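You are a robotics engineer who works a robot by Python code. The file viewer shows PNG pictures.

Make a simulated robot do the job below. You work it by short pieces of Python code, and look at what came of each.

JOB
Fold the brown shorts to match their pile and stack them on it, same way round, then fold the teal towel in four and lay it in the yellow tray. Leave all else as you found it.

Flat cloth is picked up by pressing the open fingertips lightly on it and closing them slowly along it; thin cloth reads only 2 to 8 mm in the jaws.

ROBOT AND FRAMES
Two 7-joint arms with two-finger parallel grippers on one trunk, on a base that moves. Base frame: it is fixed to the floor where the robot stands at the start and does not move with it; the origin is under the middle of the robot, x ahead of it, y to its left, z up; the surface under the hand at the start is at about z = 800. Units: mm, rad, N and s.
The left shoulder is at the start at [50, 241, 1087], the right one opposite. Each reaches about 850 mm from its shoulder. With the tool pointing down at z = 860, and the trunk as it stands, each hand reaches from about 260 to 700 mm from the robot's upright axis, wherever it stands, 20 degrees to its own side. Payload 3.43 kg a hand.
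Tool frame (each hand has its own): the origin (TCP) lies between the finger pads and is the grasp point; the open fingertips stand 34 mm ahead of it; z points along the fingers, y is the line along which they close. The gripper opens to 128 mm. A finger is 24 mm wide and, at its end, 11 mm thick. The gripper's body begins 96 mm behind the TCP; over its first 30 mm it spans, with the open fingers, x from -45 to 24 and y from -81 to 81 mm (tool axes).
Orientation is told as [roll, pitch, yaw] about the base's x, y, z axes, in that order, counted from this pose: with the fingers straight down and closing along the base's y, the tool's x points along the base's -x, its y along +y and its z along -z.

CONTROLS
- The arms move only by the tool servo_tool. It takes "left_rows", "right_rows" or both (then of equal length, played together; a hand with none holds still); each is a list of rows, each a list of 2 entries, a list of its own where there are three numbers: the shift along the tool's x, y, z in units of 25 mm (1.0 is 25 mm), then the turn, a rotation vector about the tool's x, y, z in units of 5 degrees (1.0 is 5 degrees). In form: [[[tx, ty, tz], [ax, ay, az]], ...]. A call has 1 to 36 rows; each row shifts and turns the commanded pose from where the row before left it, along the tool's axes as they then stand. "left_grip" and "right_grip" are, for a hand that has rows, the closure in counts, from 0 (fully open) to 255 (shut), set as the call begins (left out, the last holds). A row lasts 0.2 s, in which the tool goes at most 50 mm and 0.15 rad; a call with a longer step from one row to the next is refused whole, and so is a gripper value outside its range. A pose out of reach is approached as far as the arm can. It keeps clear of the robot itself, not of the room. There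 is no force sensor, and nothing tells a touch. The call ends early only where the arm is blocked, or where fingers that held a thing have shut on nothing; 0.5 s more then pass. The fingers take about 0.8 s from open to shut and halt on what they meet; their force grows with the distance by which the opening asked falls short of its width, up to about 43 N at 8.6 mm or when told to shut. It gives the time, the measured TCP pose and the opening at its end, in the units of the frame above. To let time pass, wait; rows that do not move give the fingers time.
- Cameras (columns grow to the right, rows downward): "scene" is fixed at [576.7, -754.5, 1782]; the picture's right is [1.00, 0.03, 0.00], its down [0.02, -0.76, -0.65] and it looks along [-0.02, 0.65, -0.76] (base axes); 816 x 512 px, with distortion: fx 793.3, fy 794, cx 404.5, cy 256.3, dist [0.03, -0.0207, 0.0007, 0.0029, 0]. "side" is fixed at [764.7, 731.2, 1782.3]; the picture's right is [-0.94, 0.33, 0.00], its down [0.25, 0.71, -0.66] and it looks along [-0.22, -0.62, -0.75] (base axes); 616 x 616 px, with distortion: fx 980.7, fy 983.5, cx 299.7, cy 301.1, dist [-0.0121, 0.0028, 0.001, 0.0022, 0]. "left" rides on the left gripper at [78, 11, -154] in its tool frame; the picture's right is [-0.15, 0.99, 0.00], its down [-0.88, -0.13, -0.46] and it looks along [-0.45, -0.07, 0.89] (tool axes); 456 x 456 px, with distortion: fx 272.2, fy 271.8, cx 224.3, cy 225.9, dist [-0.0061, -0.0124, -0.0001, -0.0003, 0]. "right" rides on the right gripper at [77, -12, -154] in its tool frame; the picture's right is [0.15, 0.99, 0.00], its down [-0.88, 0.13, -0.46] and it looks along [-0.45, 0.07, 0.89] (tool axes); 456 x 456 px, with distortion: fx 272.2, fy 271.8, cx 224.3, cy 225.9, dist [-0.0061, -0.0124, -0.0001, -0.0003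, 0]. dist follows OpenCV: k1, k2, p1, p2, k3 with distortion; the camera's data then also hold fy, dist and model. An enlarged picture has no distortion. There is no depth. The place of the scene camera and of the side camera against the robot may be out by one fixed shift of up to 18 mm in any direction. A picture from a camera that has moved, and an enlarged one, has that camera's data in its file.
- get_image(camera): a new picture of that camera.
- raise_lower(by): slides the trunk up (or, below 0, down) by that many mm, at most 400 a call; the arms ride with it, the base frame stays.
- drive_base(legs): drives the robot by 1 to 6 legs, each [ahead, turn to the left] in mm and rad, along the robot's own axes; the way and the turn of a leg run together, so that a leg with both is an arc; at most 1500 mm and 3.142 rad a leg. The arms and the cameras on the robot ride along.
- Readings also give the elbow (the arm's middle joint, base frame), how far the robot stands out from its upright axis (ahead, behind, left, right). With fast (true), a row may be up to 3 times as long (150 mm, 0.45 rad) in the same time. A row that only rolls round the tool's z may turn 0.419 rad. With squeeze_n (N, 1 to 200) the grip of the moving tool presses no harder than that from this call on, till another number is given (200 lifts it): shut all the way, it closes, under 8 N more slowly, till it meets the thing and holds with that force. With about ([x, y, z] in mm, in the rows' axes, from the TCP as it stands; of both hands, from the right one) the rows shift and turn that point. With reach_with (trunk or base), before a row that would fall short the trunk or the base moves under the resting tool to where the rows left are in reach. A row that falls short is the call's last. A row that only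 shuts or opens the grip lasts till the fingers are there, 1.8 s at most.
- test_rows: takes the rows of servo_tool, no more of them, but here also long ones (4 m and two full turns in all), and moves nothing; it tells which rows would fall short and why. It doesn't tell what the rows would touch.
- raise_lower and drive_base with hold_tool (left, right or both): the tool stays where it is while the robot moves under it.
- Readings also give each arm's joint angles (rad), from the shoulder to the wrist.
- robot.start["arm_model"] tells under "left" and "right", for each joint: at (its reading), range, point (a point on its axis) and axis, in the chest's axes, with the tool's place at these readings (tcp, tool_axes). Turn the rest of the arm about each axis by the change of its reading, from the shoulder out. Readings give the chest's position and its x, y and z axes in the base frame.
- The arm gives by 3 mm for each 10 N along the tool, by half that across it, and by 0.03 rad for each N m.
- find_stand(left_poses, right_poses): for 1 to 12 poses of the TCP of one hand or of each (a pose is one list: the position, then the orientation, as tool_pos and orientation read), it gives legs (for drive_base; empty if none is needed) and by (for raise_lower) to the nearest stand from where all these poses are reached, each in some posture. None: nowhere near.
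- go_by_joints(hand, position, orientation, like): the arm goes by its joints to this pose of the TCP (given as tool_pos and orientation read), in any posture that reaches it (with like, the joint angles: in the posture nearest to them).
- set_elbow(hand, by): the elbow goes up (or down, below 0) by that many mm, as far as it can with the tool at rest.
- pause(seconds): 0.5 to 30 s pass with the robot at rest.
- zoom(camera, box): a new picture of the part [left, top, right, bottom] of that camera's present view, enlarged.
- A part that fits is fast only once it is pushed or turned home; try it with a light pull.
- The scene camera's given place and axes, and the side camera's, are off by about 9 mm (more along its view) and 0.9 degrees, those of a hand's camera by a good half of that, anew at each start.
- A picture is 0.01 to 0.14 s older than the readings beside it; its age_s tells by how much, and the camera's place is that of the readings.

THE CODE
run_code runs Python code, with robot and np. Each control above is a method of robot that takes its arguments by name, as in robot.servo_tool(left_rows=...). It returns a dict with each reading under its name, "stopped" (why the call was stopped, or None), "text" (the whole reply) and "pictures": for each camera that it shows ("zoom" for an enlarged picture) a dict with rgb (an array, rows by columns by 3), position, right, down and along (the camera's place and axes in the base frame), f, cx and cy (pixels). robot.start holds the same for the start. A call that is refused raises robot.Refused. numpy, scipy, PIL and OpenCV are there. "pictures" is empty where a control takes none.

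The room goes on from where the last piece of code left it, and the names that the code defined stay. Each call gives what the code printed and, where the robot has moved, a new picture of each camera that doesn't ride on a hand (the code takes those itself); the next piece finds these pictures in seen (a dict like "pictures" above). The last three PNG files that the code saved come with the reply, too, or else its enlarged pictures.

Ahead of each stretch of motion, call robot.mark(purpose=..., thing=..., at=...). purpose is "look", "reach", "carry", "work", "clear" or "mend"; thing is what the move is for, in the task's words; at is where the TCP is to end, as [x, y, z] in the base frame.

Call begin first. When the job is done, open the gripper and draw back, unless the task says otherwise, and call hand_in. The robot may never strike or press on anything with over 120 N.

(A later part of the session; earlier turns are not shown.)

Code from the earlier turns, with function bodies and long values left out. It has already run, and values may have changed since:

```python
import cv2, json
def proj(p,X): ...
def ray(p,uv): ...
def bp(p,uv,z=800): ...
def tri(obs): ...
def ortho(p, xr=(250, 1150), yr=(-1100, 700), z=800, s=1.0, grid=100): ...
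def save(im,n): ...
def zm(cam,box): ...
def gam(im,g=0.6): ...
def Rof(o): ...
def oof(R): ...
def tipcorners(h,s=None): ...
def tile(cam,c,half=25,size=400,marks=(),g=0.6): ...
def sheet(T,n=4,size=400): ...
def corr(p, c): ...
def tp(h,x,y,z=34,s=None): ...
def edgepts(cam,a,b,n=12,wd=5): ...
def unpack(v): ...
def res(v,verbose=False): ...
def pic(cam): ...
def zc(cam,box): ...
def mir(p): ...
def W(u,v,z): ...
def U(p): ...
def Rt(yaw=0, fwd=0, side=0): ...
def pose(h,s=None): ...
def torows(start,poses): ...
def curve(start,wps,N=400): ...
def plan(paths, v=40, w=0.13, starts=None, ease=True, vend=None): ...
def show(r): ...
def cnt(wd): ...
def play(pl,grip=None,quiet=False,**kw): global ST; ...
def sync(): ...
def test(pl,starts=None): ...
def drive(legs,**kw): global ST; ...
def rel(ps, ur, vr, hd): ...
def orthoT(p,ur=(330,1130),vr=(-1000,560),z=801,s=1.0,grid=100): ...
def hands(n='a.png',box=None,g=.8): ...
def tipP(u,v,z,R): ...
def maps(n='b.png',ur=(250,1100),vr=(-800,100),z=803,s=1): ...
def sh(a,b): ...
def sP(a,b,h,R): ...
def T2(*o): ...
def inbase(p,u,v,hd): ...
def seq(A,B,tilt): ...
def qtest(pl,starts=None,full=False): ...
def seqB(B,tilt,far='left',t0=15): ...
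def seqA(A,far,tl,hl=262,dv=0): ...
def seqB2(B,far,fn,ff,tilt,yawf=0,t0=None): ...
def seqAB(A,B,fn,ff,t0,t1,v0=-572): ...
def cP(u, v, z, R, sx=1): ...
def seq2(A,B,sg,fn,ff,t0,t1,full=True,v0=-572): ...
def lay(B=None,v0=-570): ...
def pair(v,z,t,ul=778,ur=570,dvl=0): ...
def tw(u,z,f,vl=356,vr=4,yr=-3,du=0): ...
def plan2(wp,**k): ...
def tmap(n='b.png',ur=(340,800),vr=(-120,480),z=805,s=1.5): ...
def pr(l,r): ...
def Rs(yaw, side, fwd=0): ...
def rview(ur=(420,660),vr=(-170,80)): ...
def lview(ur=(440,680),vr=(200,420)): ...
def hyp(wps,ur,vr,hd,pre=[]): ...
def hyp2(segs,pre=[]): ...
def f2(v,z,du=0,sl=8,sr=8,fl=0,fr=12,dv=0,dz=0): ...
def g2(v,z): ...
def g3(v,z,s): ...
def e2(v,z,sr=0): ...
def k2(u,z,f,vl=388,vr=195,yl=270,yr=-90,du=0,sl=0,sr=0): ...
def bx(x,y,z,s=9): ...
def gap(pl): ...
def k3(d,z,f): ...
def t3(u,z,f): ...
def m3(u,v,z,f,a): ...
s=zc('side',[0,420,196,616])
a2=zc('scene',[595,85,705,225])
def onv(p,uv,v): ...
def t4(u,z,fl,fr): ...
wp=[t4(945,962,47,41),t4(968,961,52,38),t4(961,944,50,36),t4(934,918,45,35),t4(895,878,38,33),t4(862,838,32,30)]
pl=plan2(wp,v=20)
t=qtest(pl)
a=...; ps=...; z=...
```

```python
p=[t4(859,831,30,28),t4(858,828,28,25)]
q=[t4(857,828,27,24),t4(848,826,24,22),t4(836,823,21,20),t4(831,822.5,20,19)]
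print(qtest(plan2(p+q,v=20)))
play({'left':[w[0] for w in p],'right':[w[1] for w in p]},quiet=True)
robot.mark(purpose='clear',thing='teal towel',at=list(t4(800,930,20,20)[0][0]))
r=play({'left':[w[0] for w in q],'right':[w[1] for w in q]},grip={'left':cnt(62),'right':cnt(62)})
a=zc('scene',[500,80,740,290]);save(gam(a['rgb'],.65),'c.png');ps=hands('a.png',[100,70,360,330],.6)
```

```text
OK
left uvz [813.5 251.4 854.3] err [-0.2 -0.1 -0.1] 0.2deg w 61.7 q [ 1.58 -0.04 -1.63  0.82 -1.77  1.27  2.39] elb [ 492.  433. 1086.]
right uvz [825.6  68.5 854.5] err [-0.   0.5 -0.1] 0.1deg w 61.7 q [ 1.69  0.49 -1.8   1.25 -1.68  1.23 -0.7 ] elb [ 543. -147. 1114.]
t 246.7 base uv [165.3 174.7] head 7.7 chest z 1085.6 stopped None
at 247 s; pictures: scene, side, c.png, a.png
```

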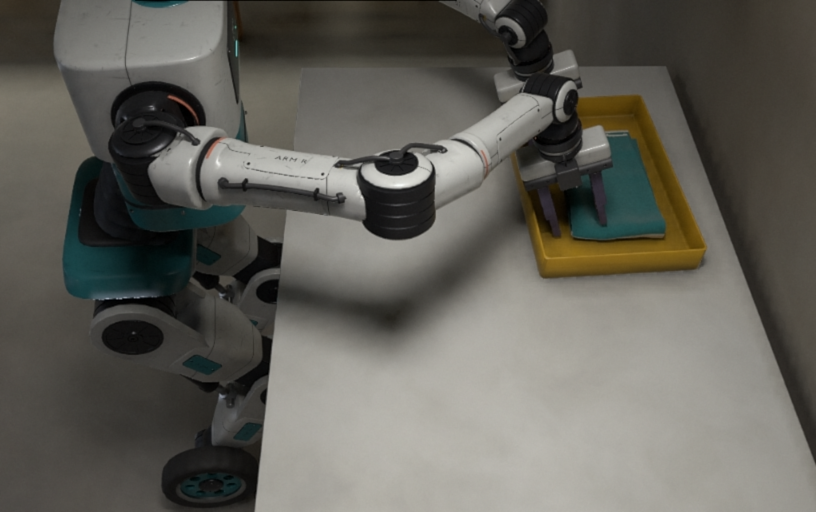

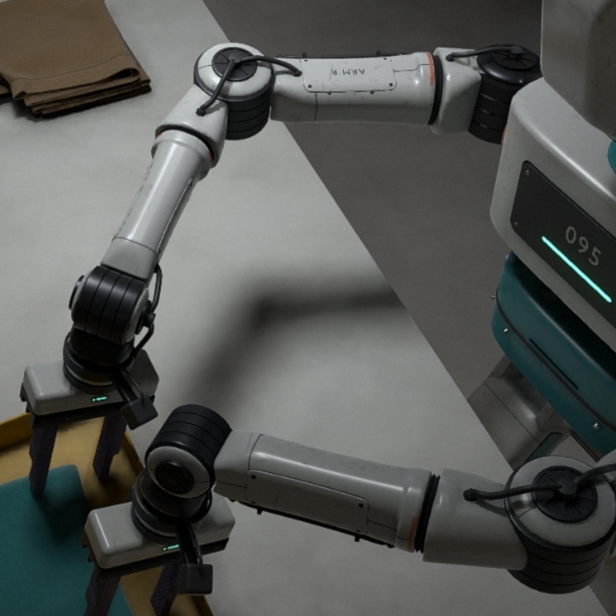

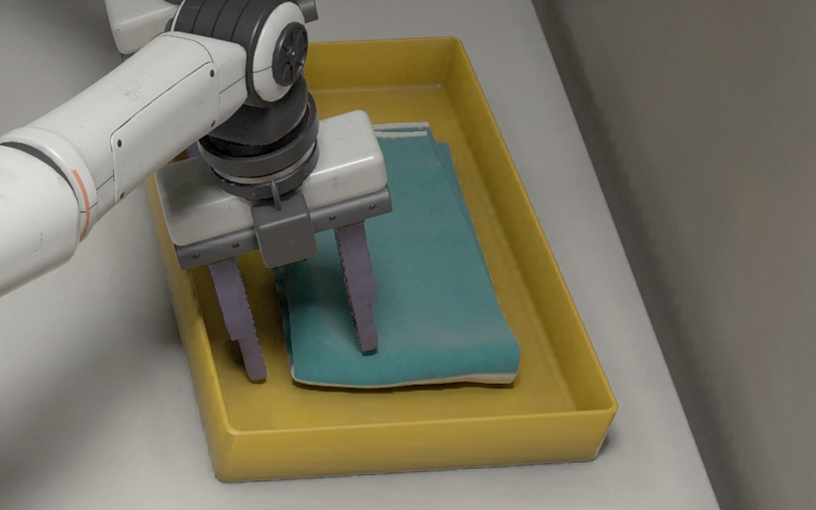

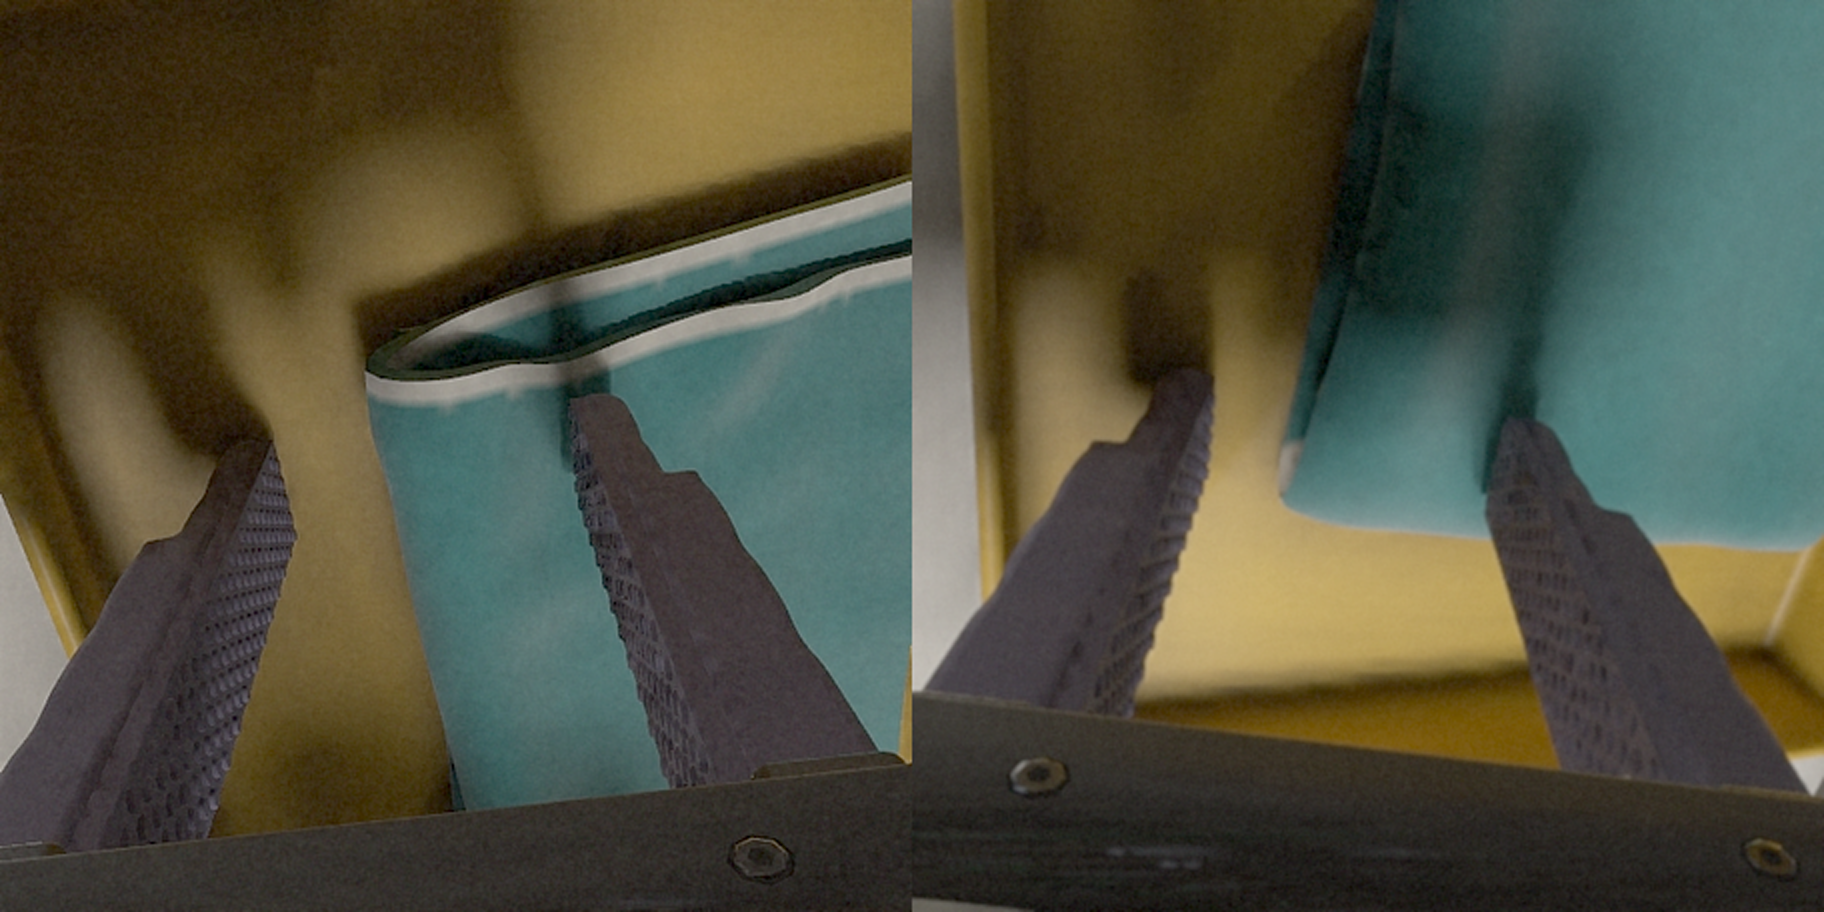

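```python
end=(tipP(640,330,975,Rt(262,22,0)),tipP(640,-10,975,Rt(-88,22,0)))
wp=[t4(826,862,20,19),t4(790,925,21,20),end]
pl=plan2(wp,v=36);t=qtest(pl);print(t,len(pl['left']))
robot.mark(purpose='clear',thing='teal towel',at=list(end[0][0]))
if t=='OK': r=play(pl)
a=zc('scene',[520,100,700,260]);save(gam(a['rgb'],.65),'c.png');ps=hands('a.png',None,.65)
save(gam(np.hstack([orthoT(p,(730,1030),(-30,370),817,2,50) for p in(zc('scene',[480,80,740,290]),ps[0])]),.6),'b.png')
```

```text
OK 10
left uvz [ 627.2  330.  1006.9] err [-0.  -0.   0.4] 0.1deg w 61.7 q [ 1.87  0.55 -1.46  1.87 -1.61  1.6   2.62] elb [ 422.  601. 1169.]
right uvz [ 627.4   -9.9 1006.8] err [0.2 0.1 0.3] 0.1deg w 61.7 q [ 2.11  1.02 -1.68  2.14 -1.51  1.59 -0.36] elb [ 434. -287. 1176.]
t 249.2 base uv [165.4 174.7] head 7.7 chest z 1086.1 stopped None
at 249 s; pictures: scene, side, c.png, a.png, b.png
```

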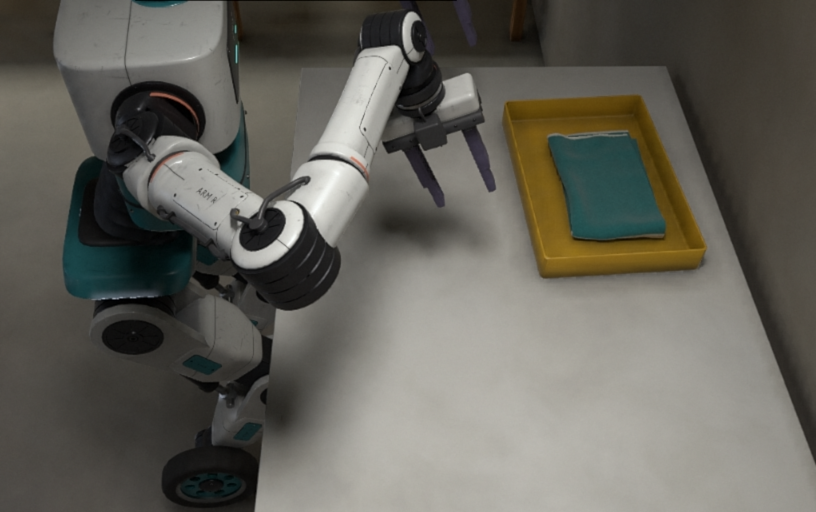

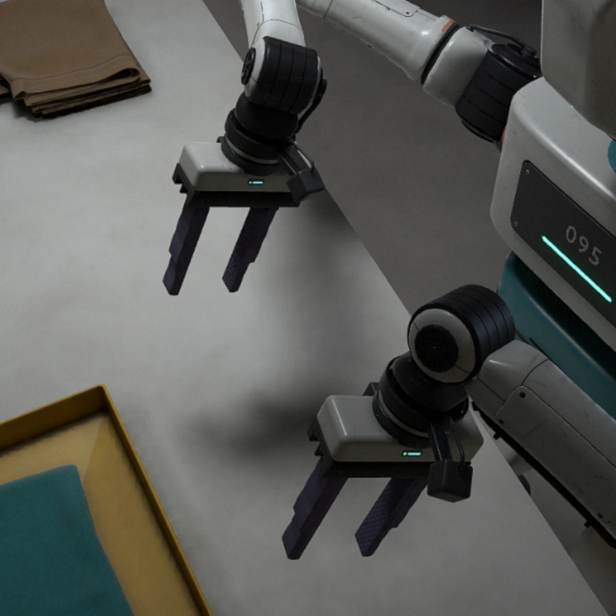

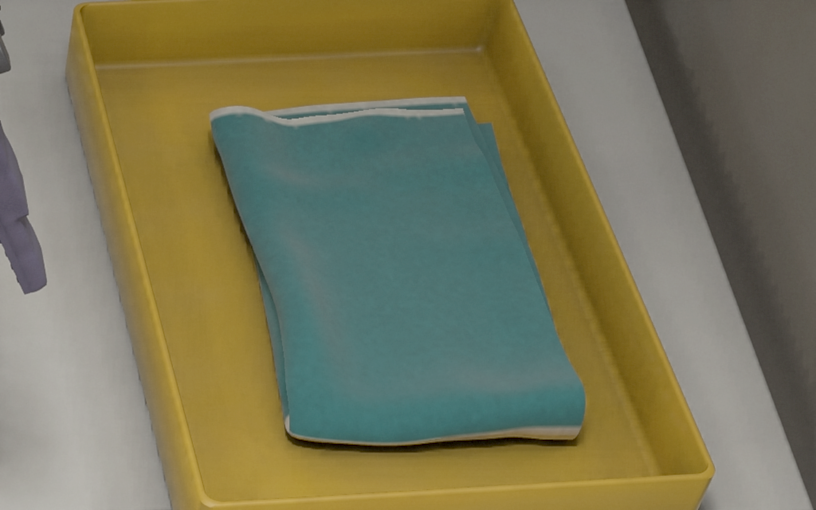

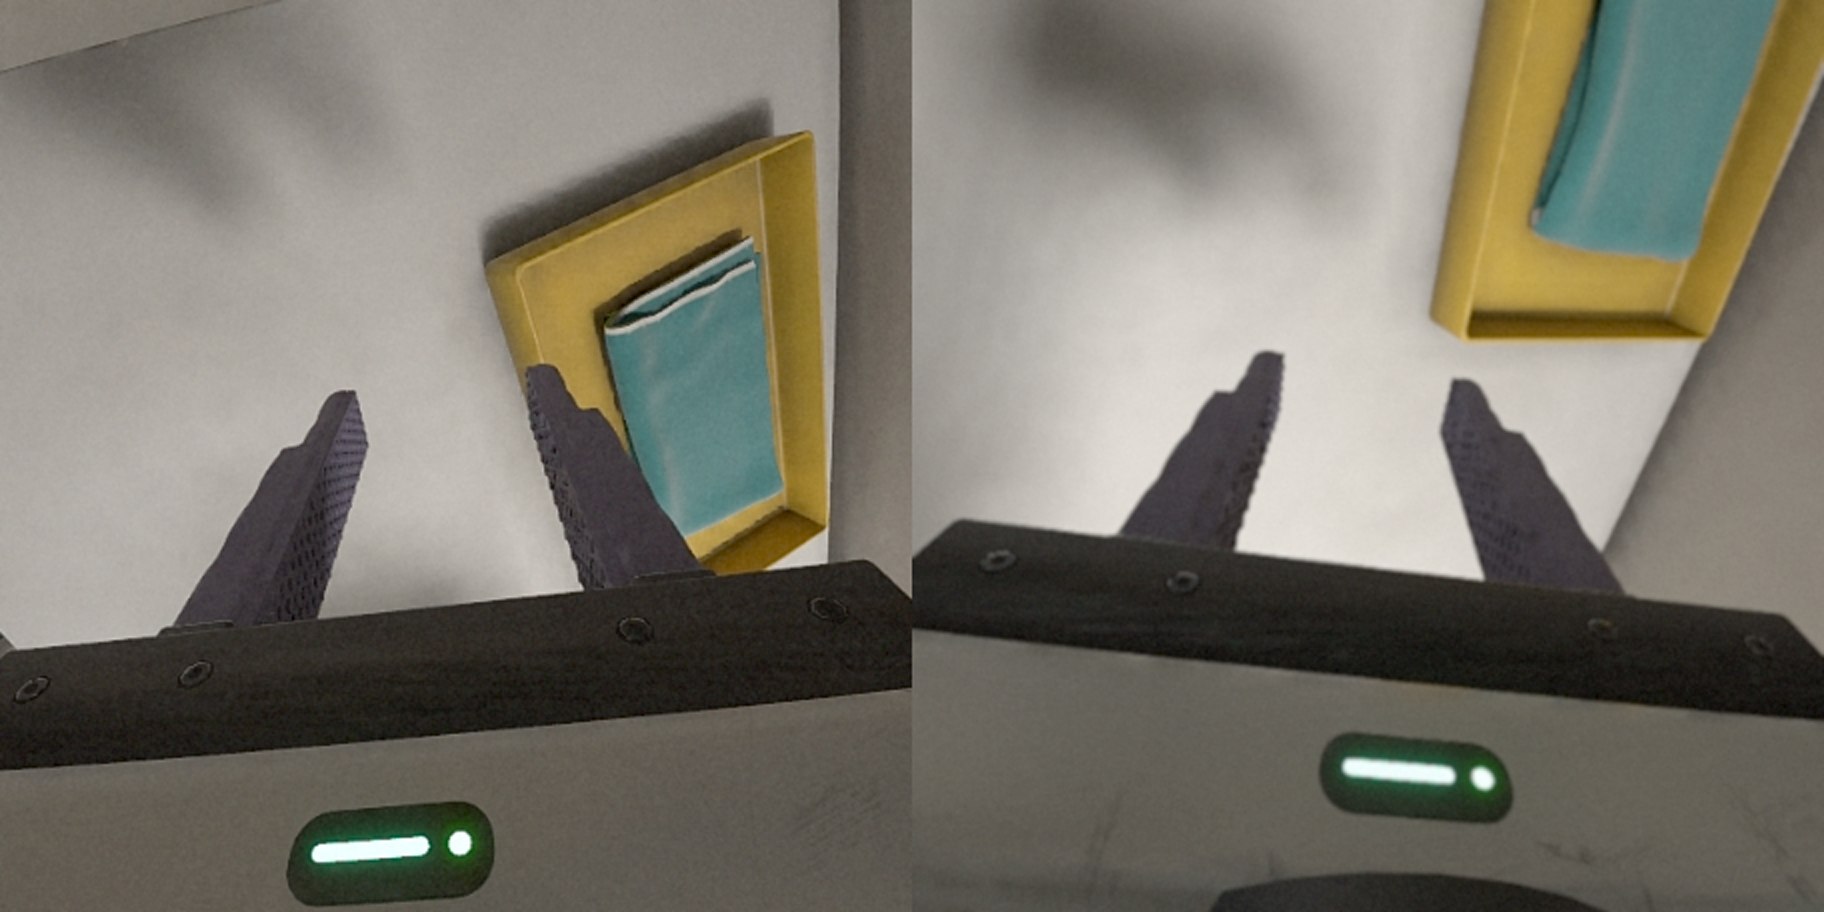

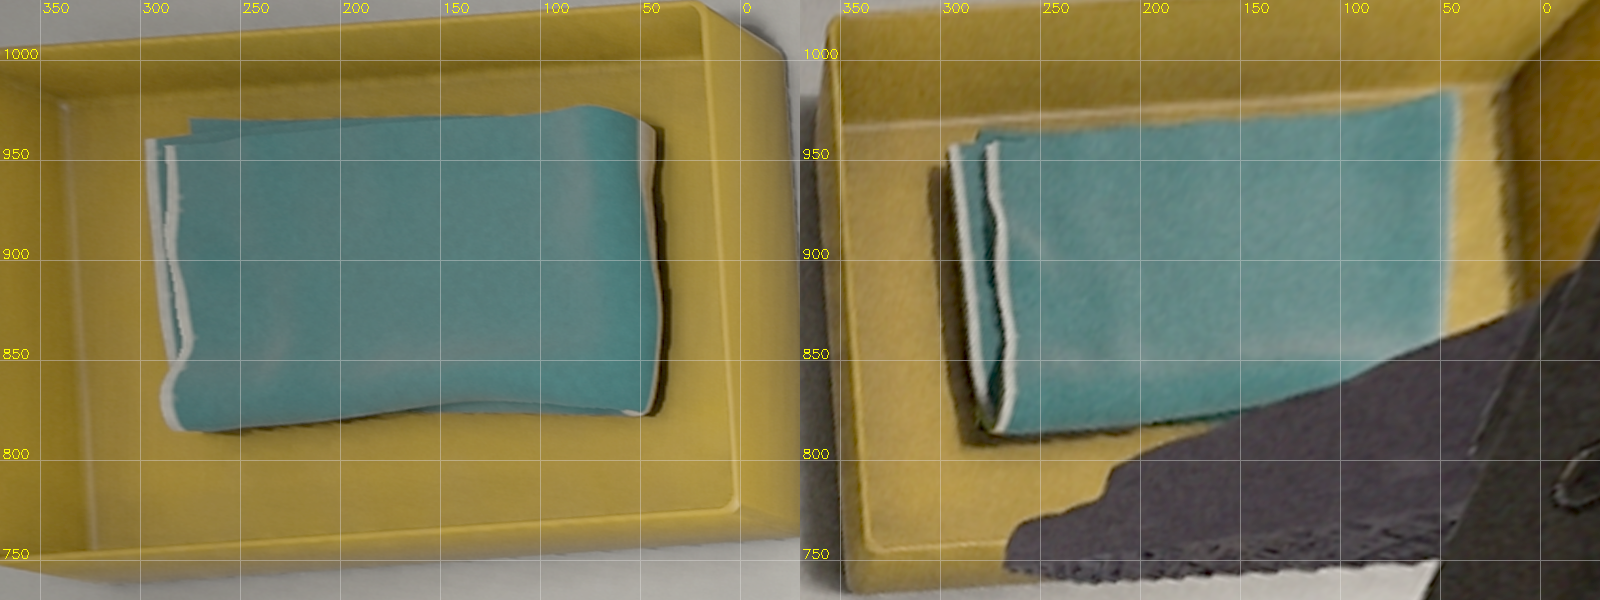

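```python
s=zc('side',[0,0,170,170]);s0=robot.start['pictures']
save(gam(s['rgb'],.6),'a.png')
save(np.vstack([np.hstack([s0['scene']['rgb'],cv2.resize(s0['side']['rgb'],(512,512))]),np.hstack([pic('scene')['rgb'],cv2.resize(pic('side')['rgb'],(512,512))])]),'b.png')
```

```text
at 249 s; pictures: a.png, b.png
```

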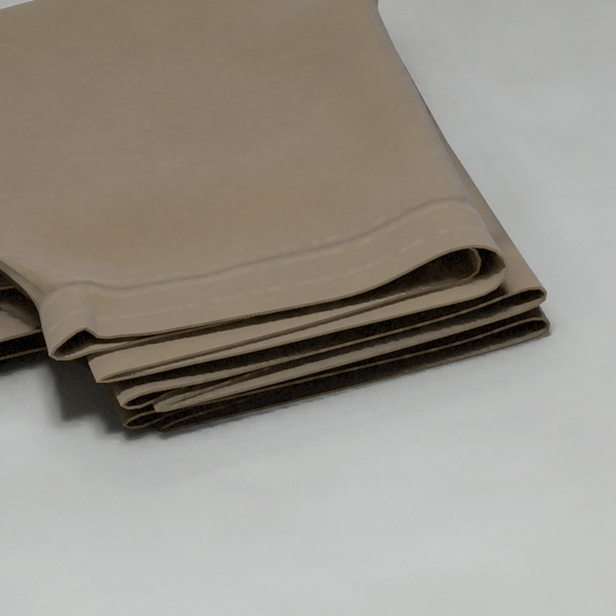

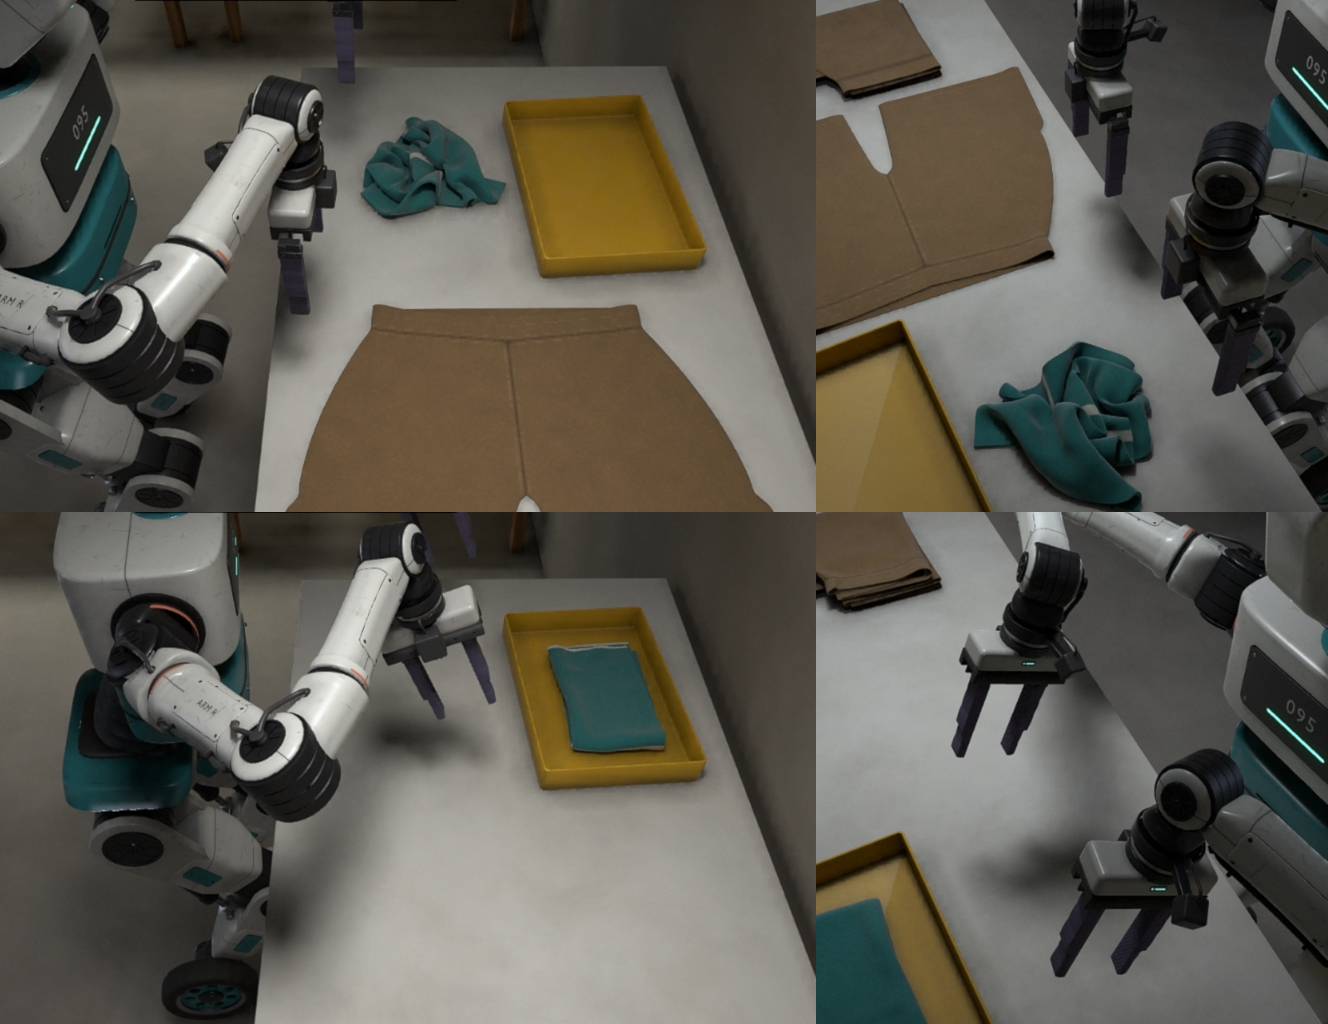

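Request:
hand_in()

```text
Handed in.
```

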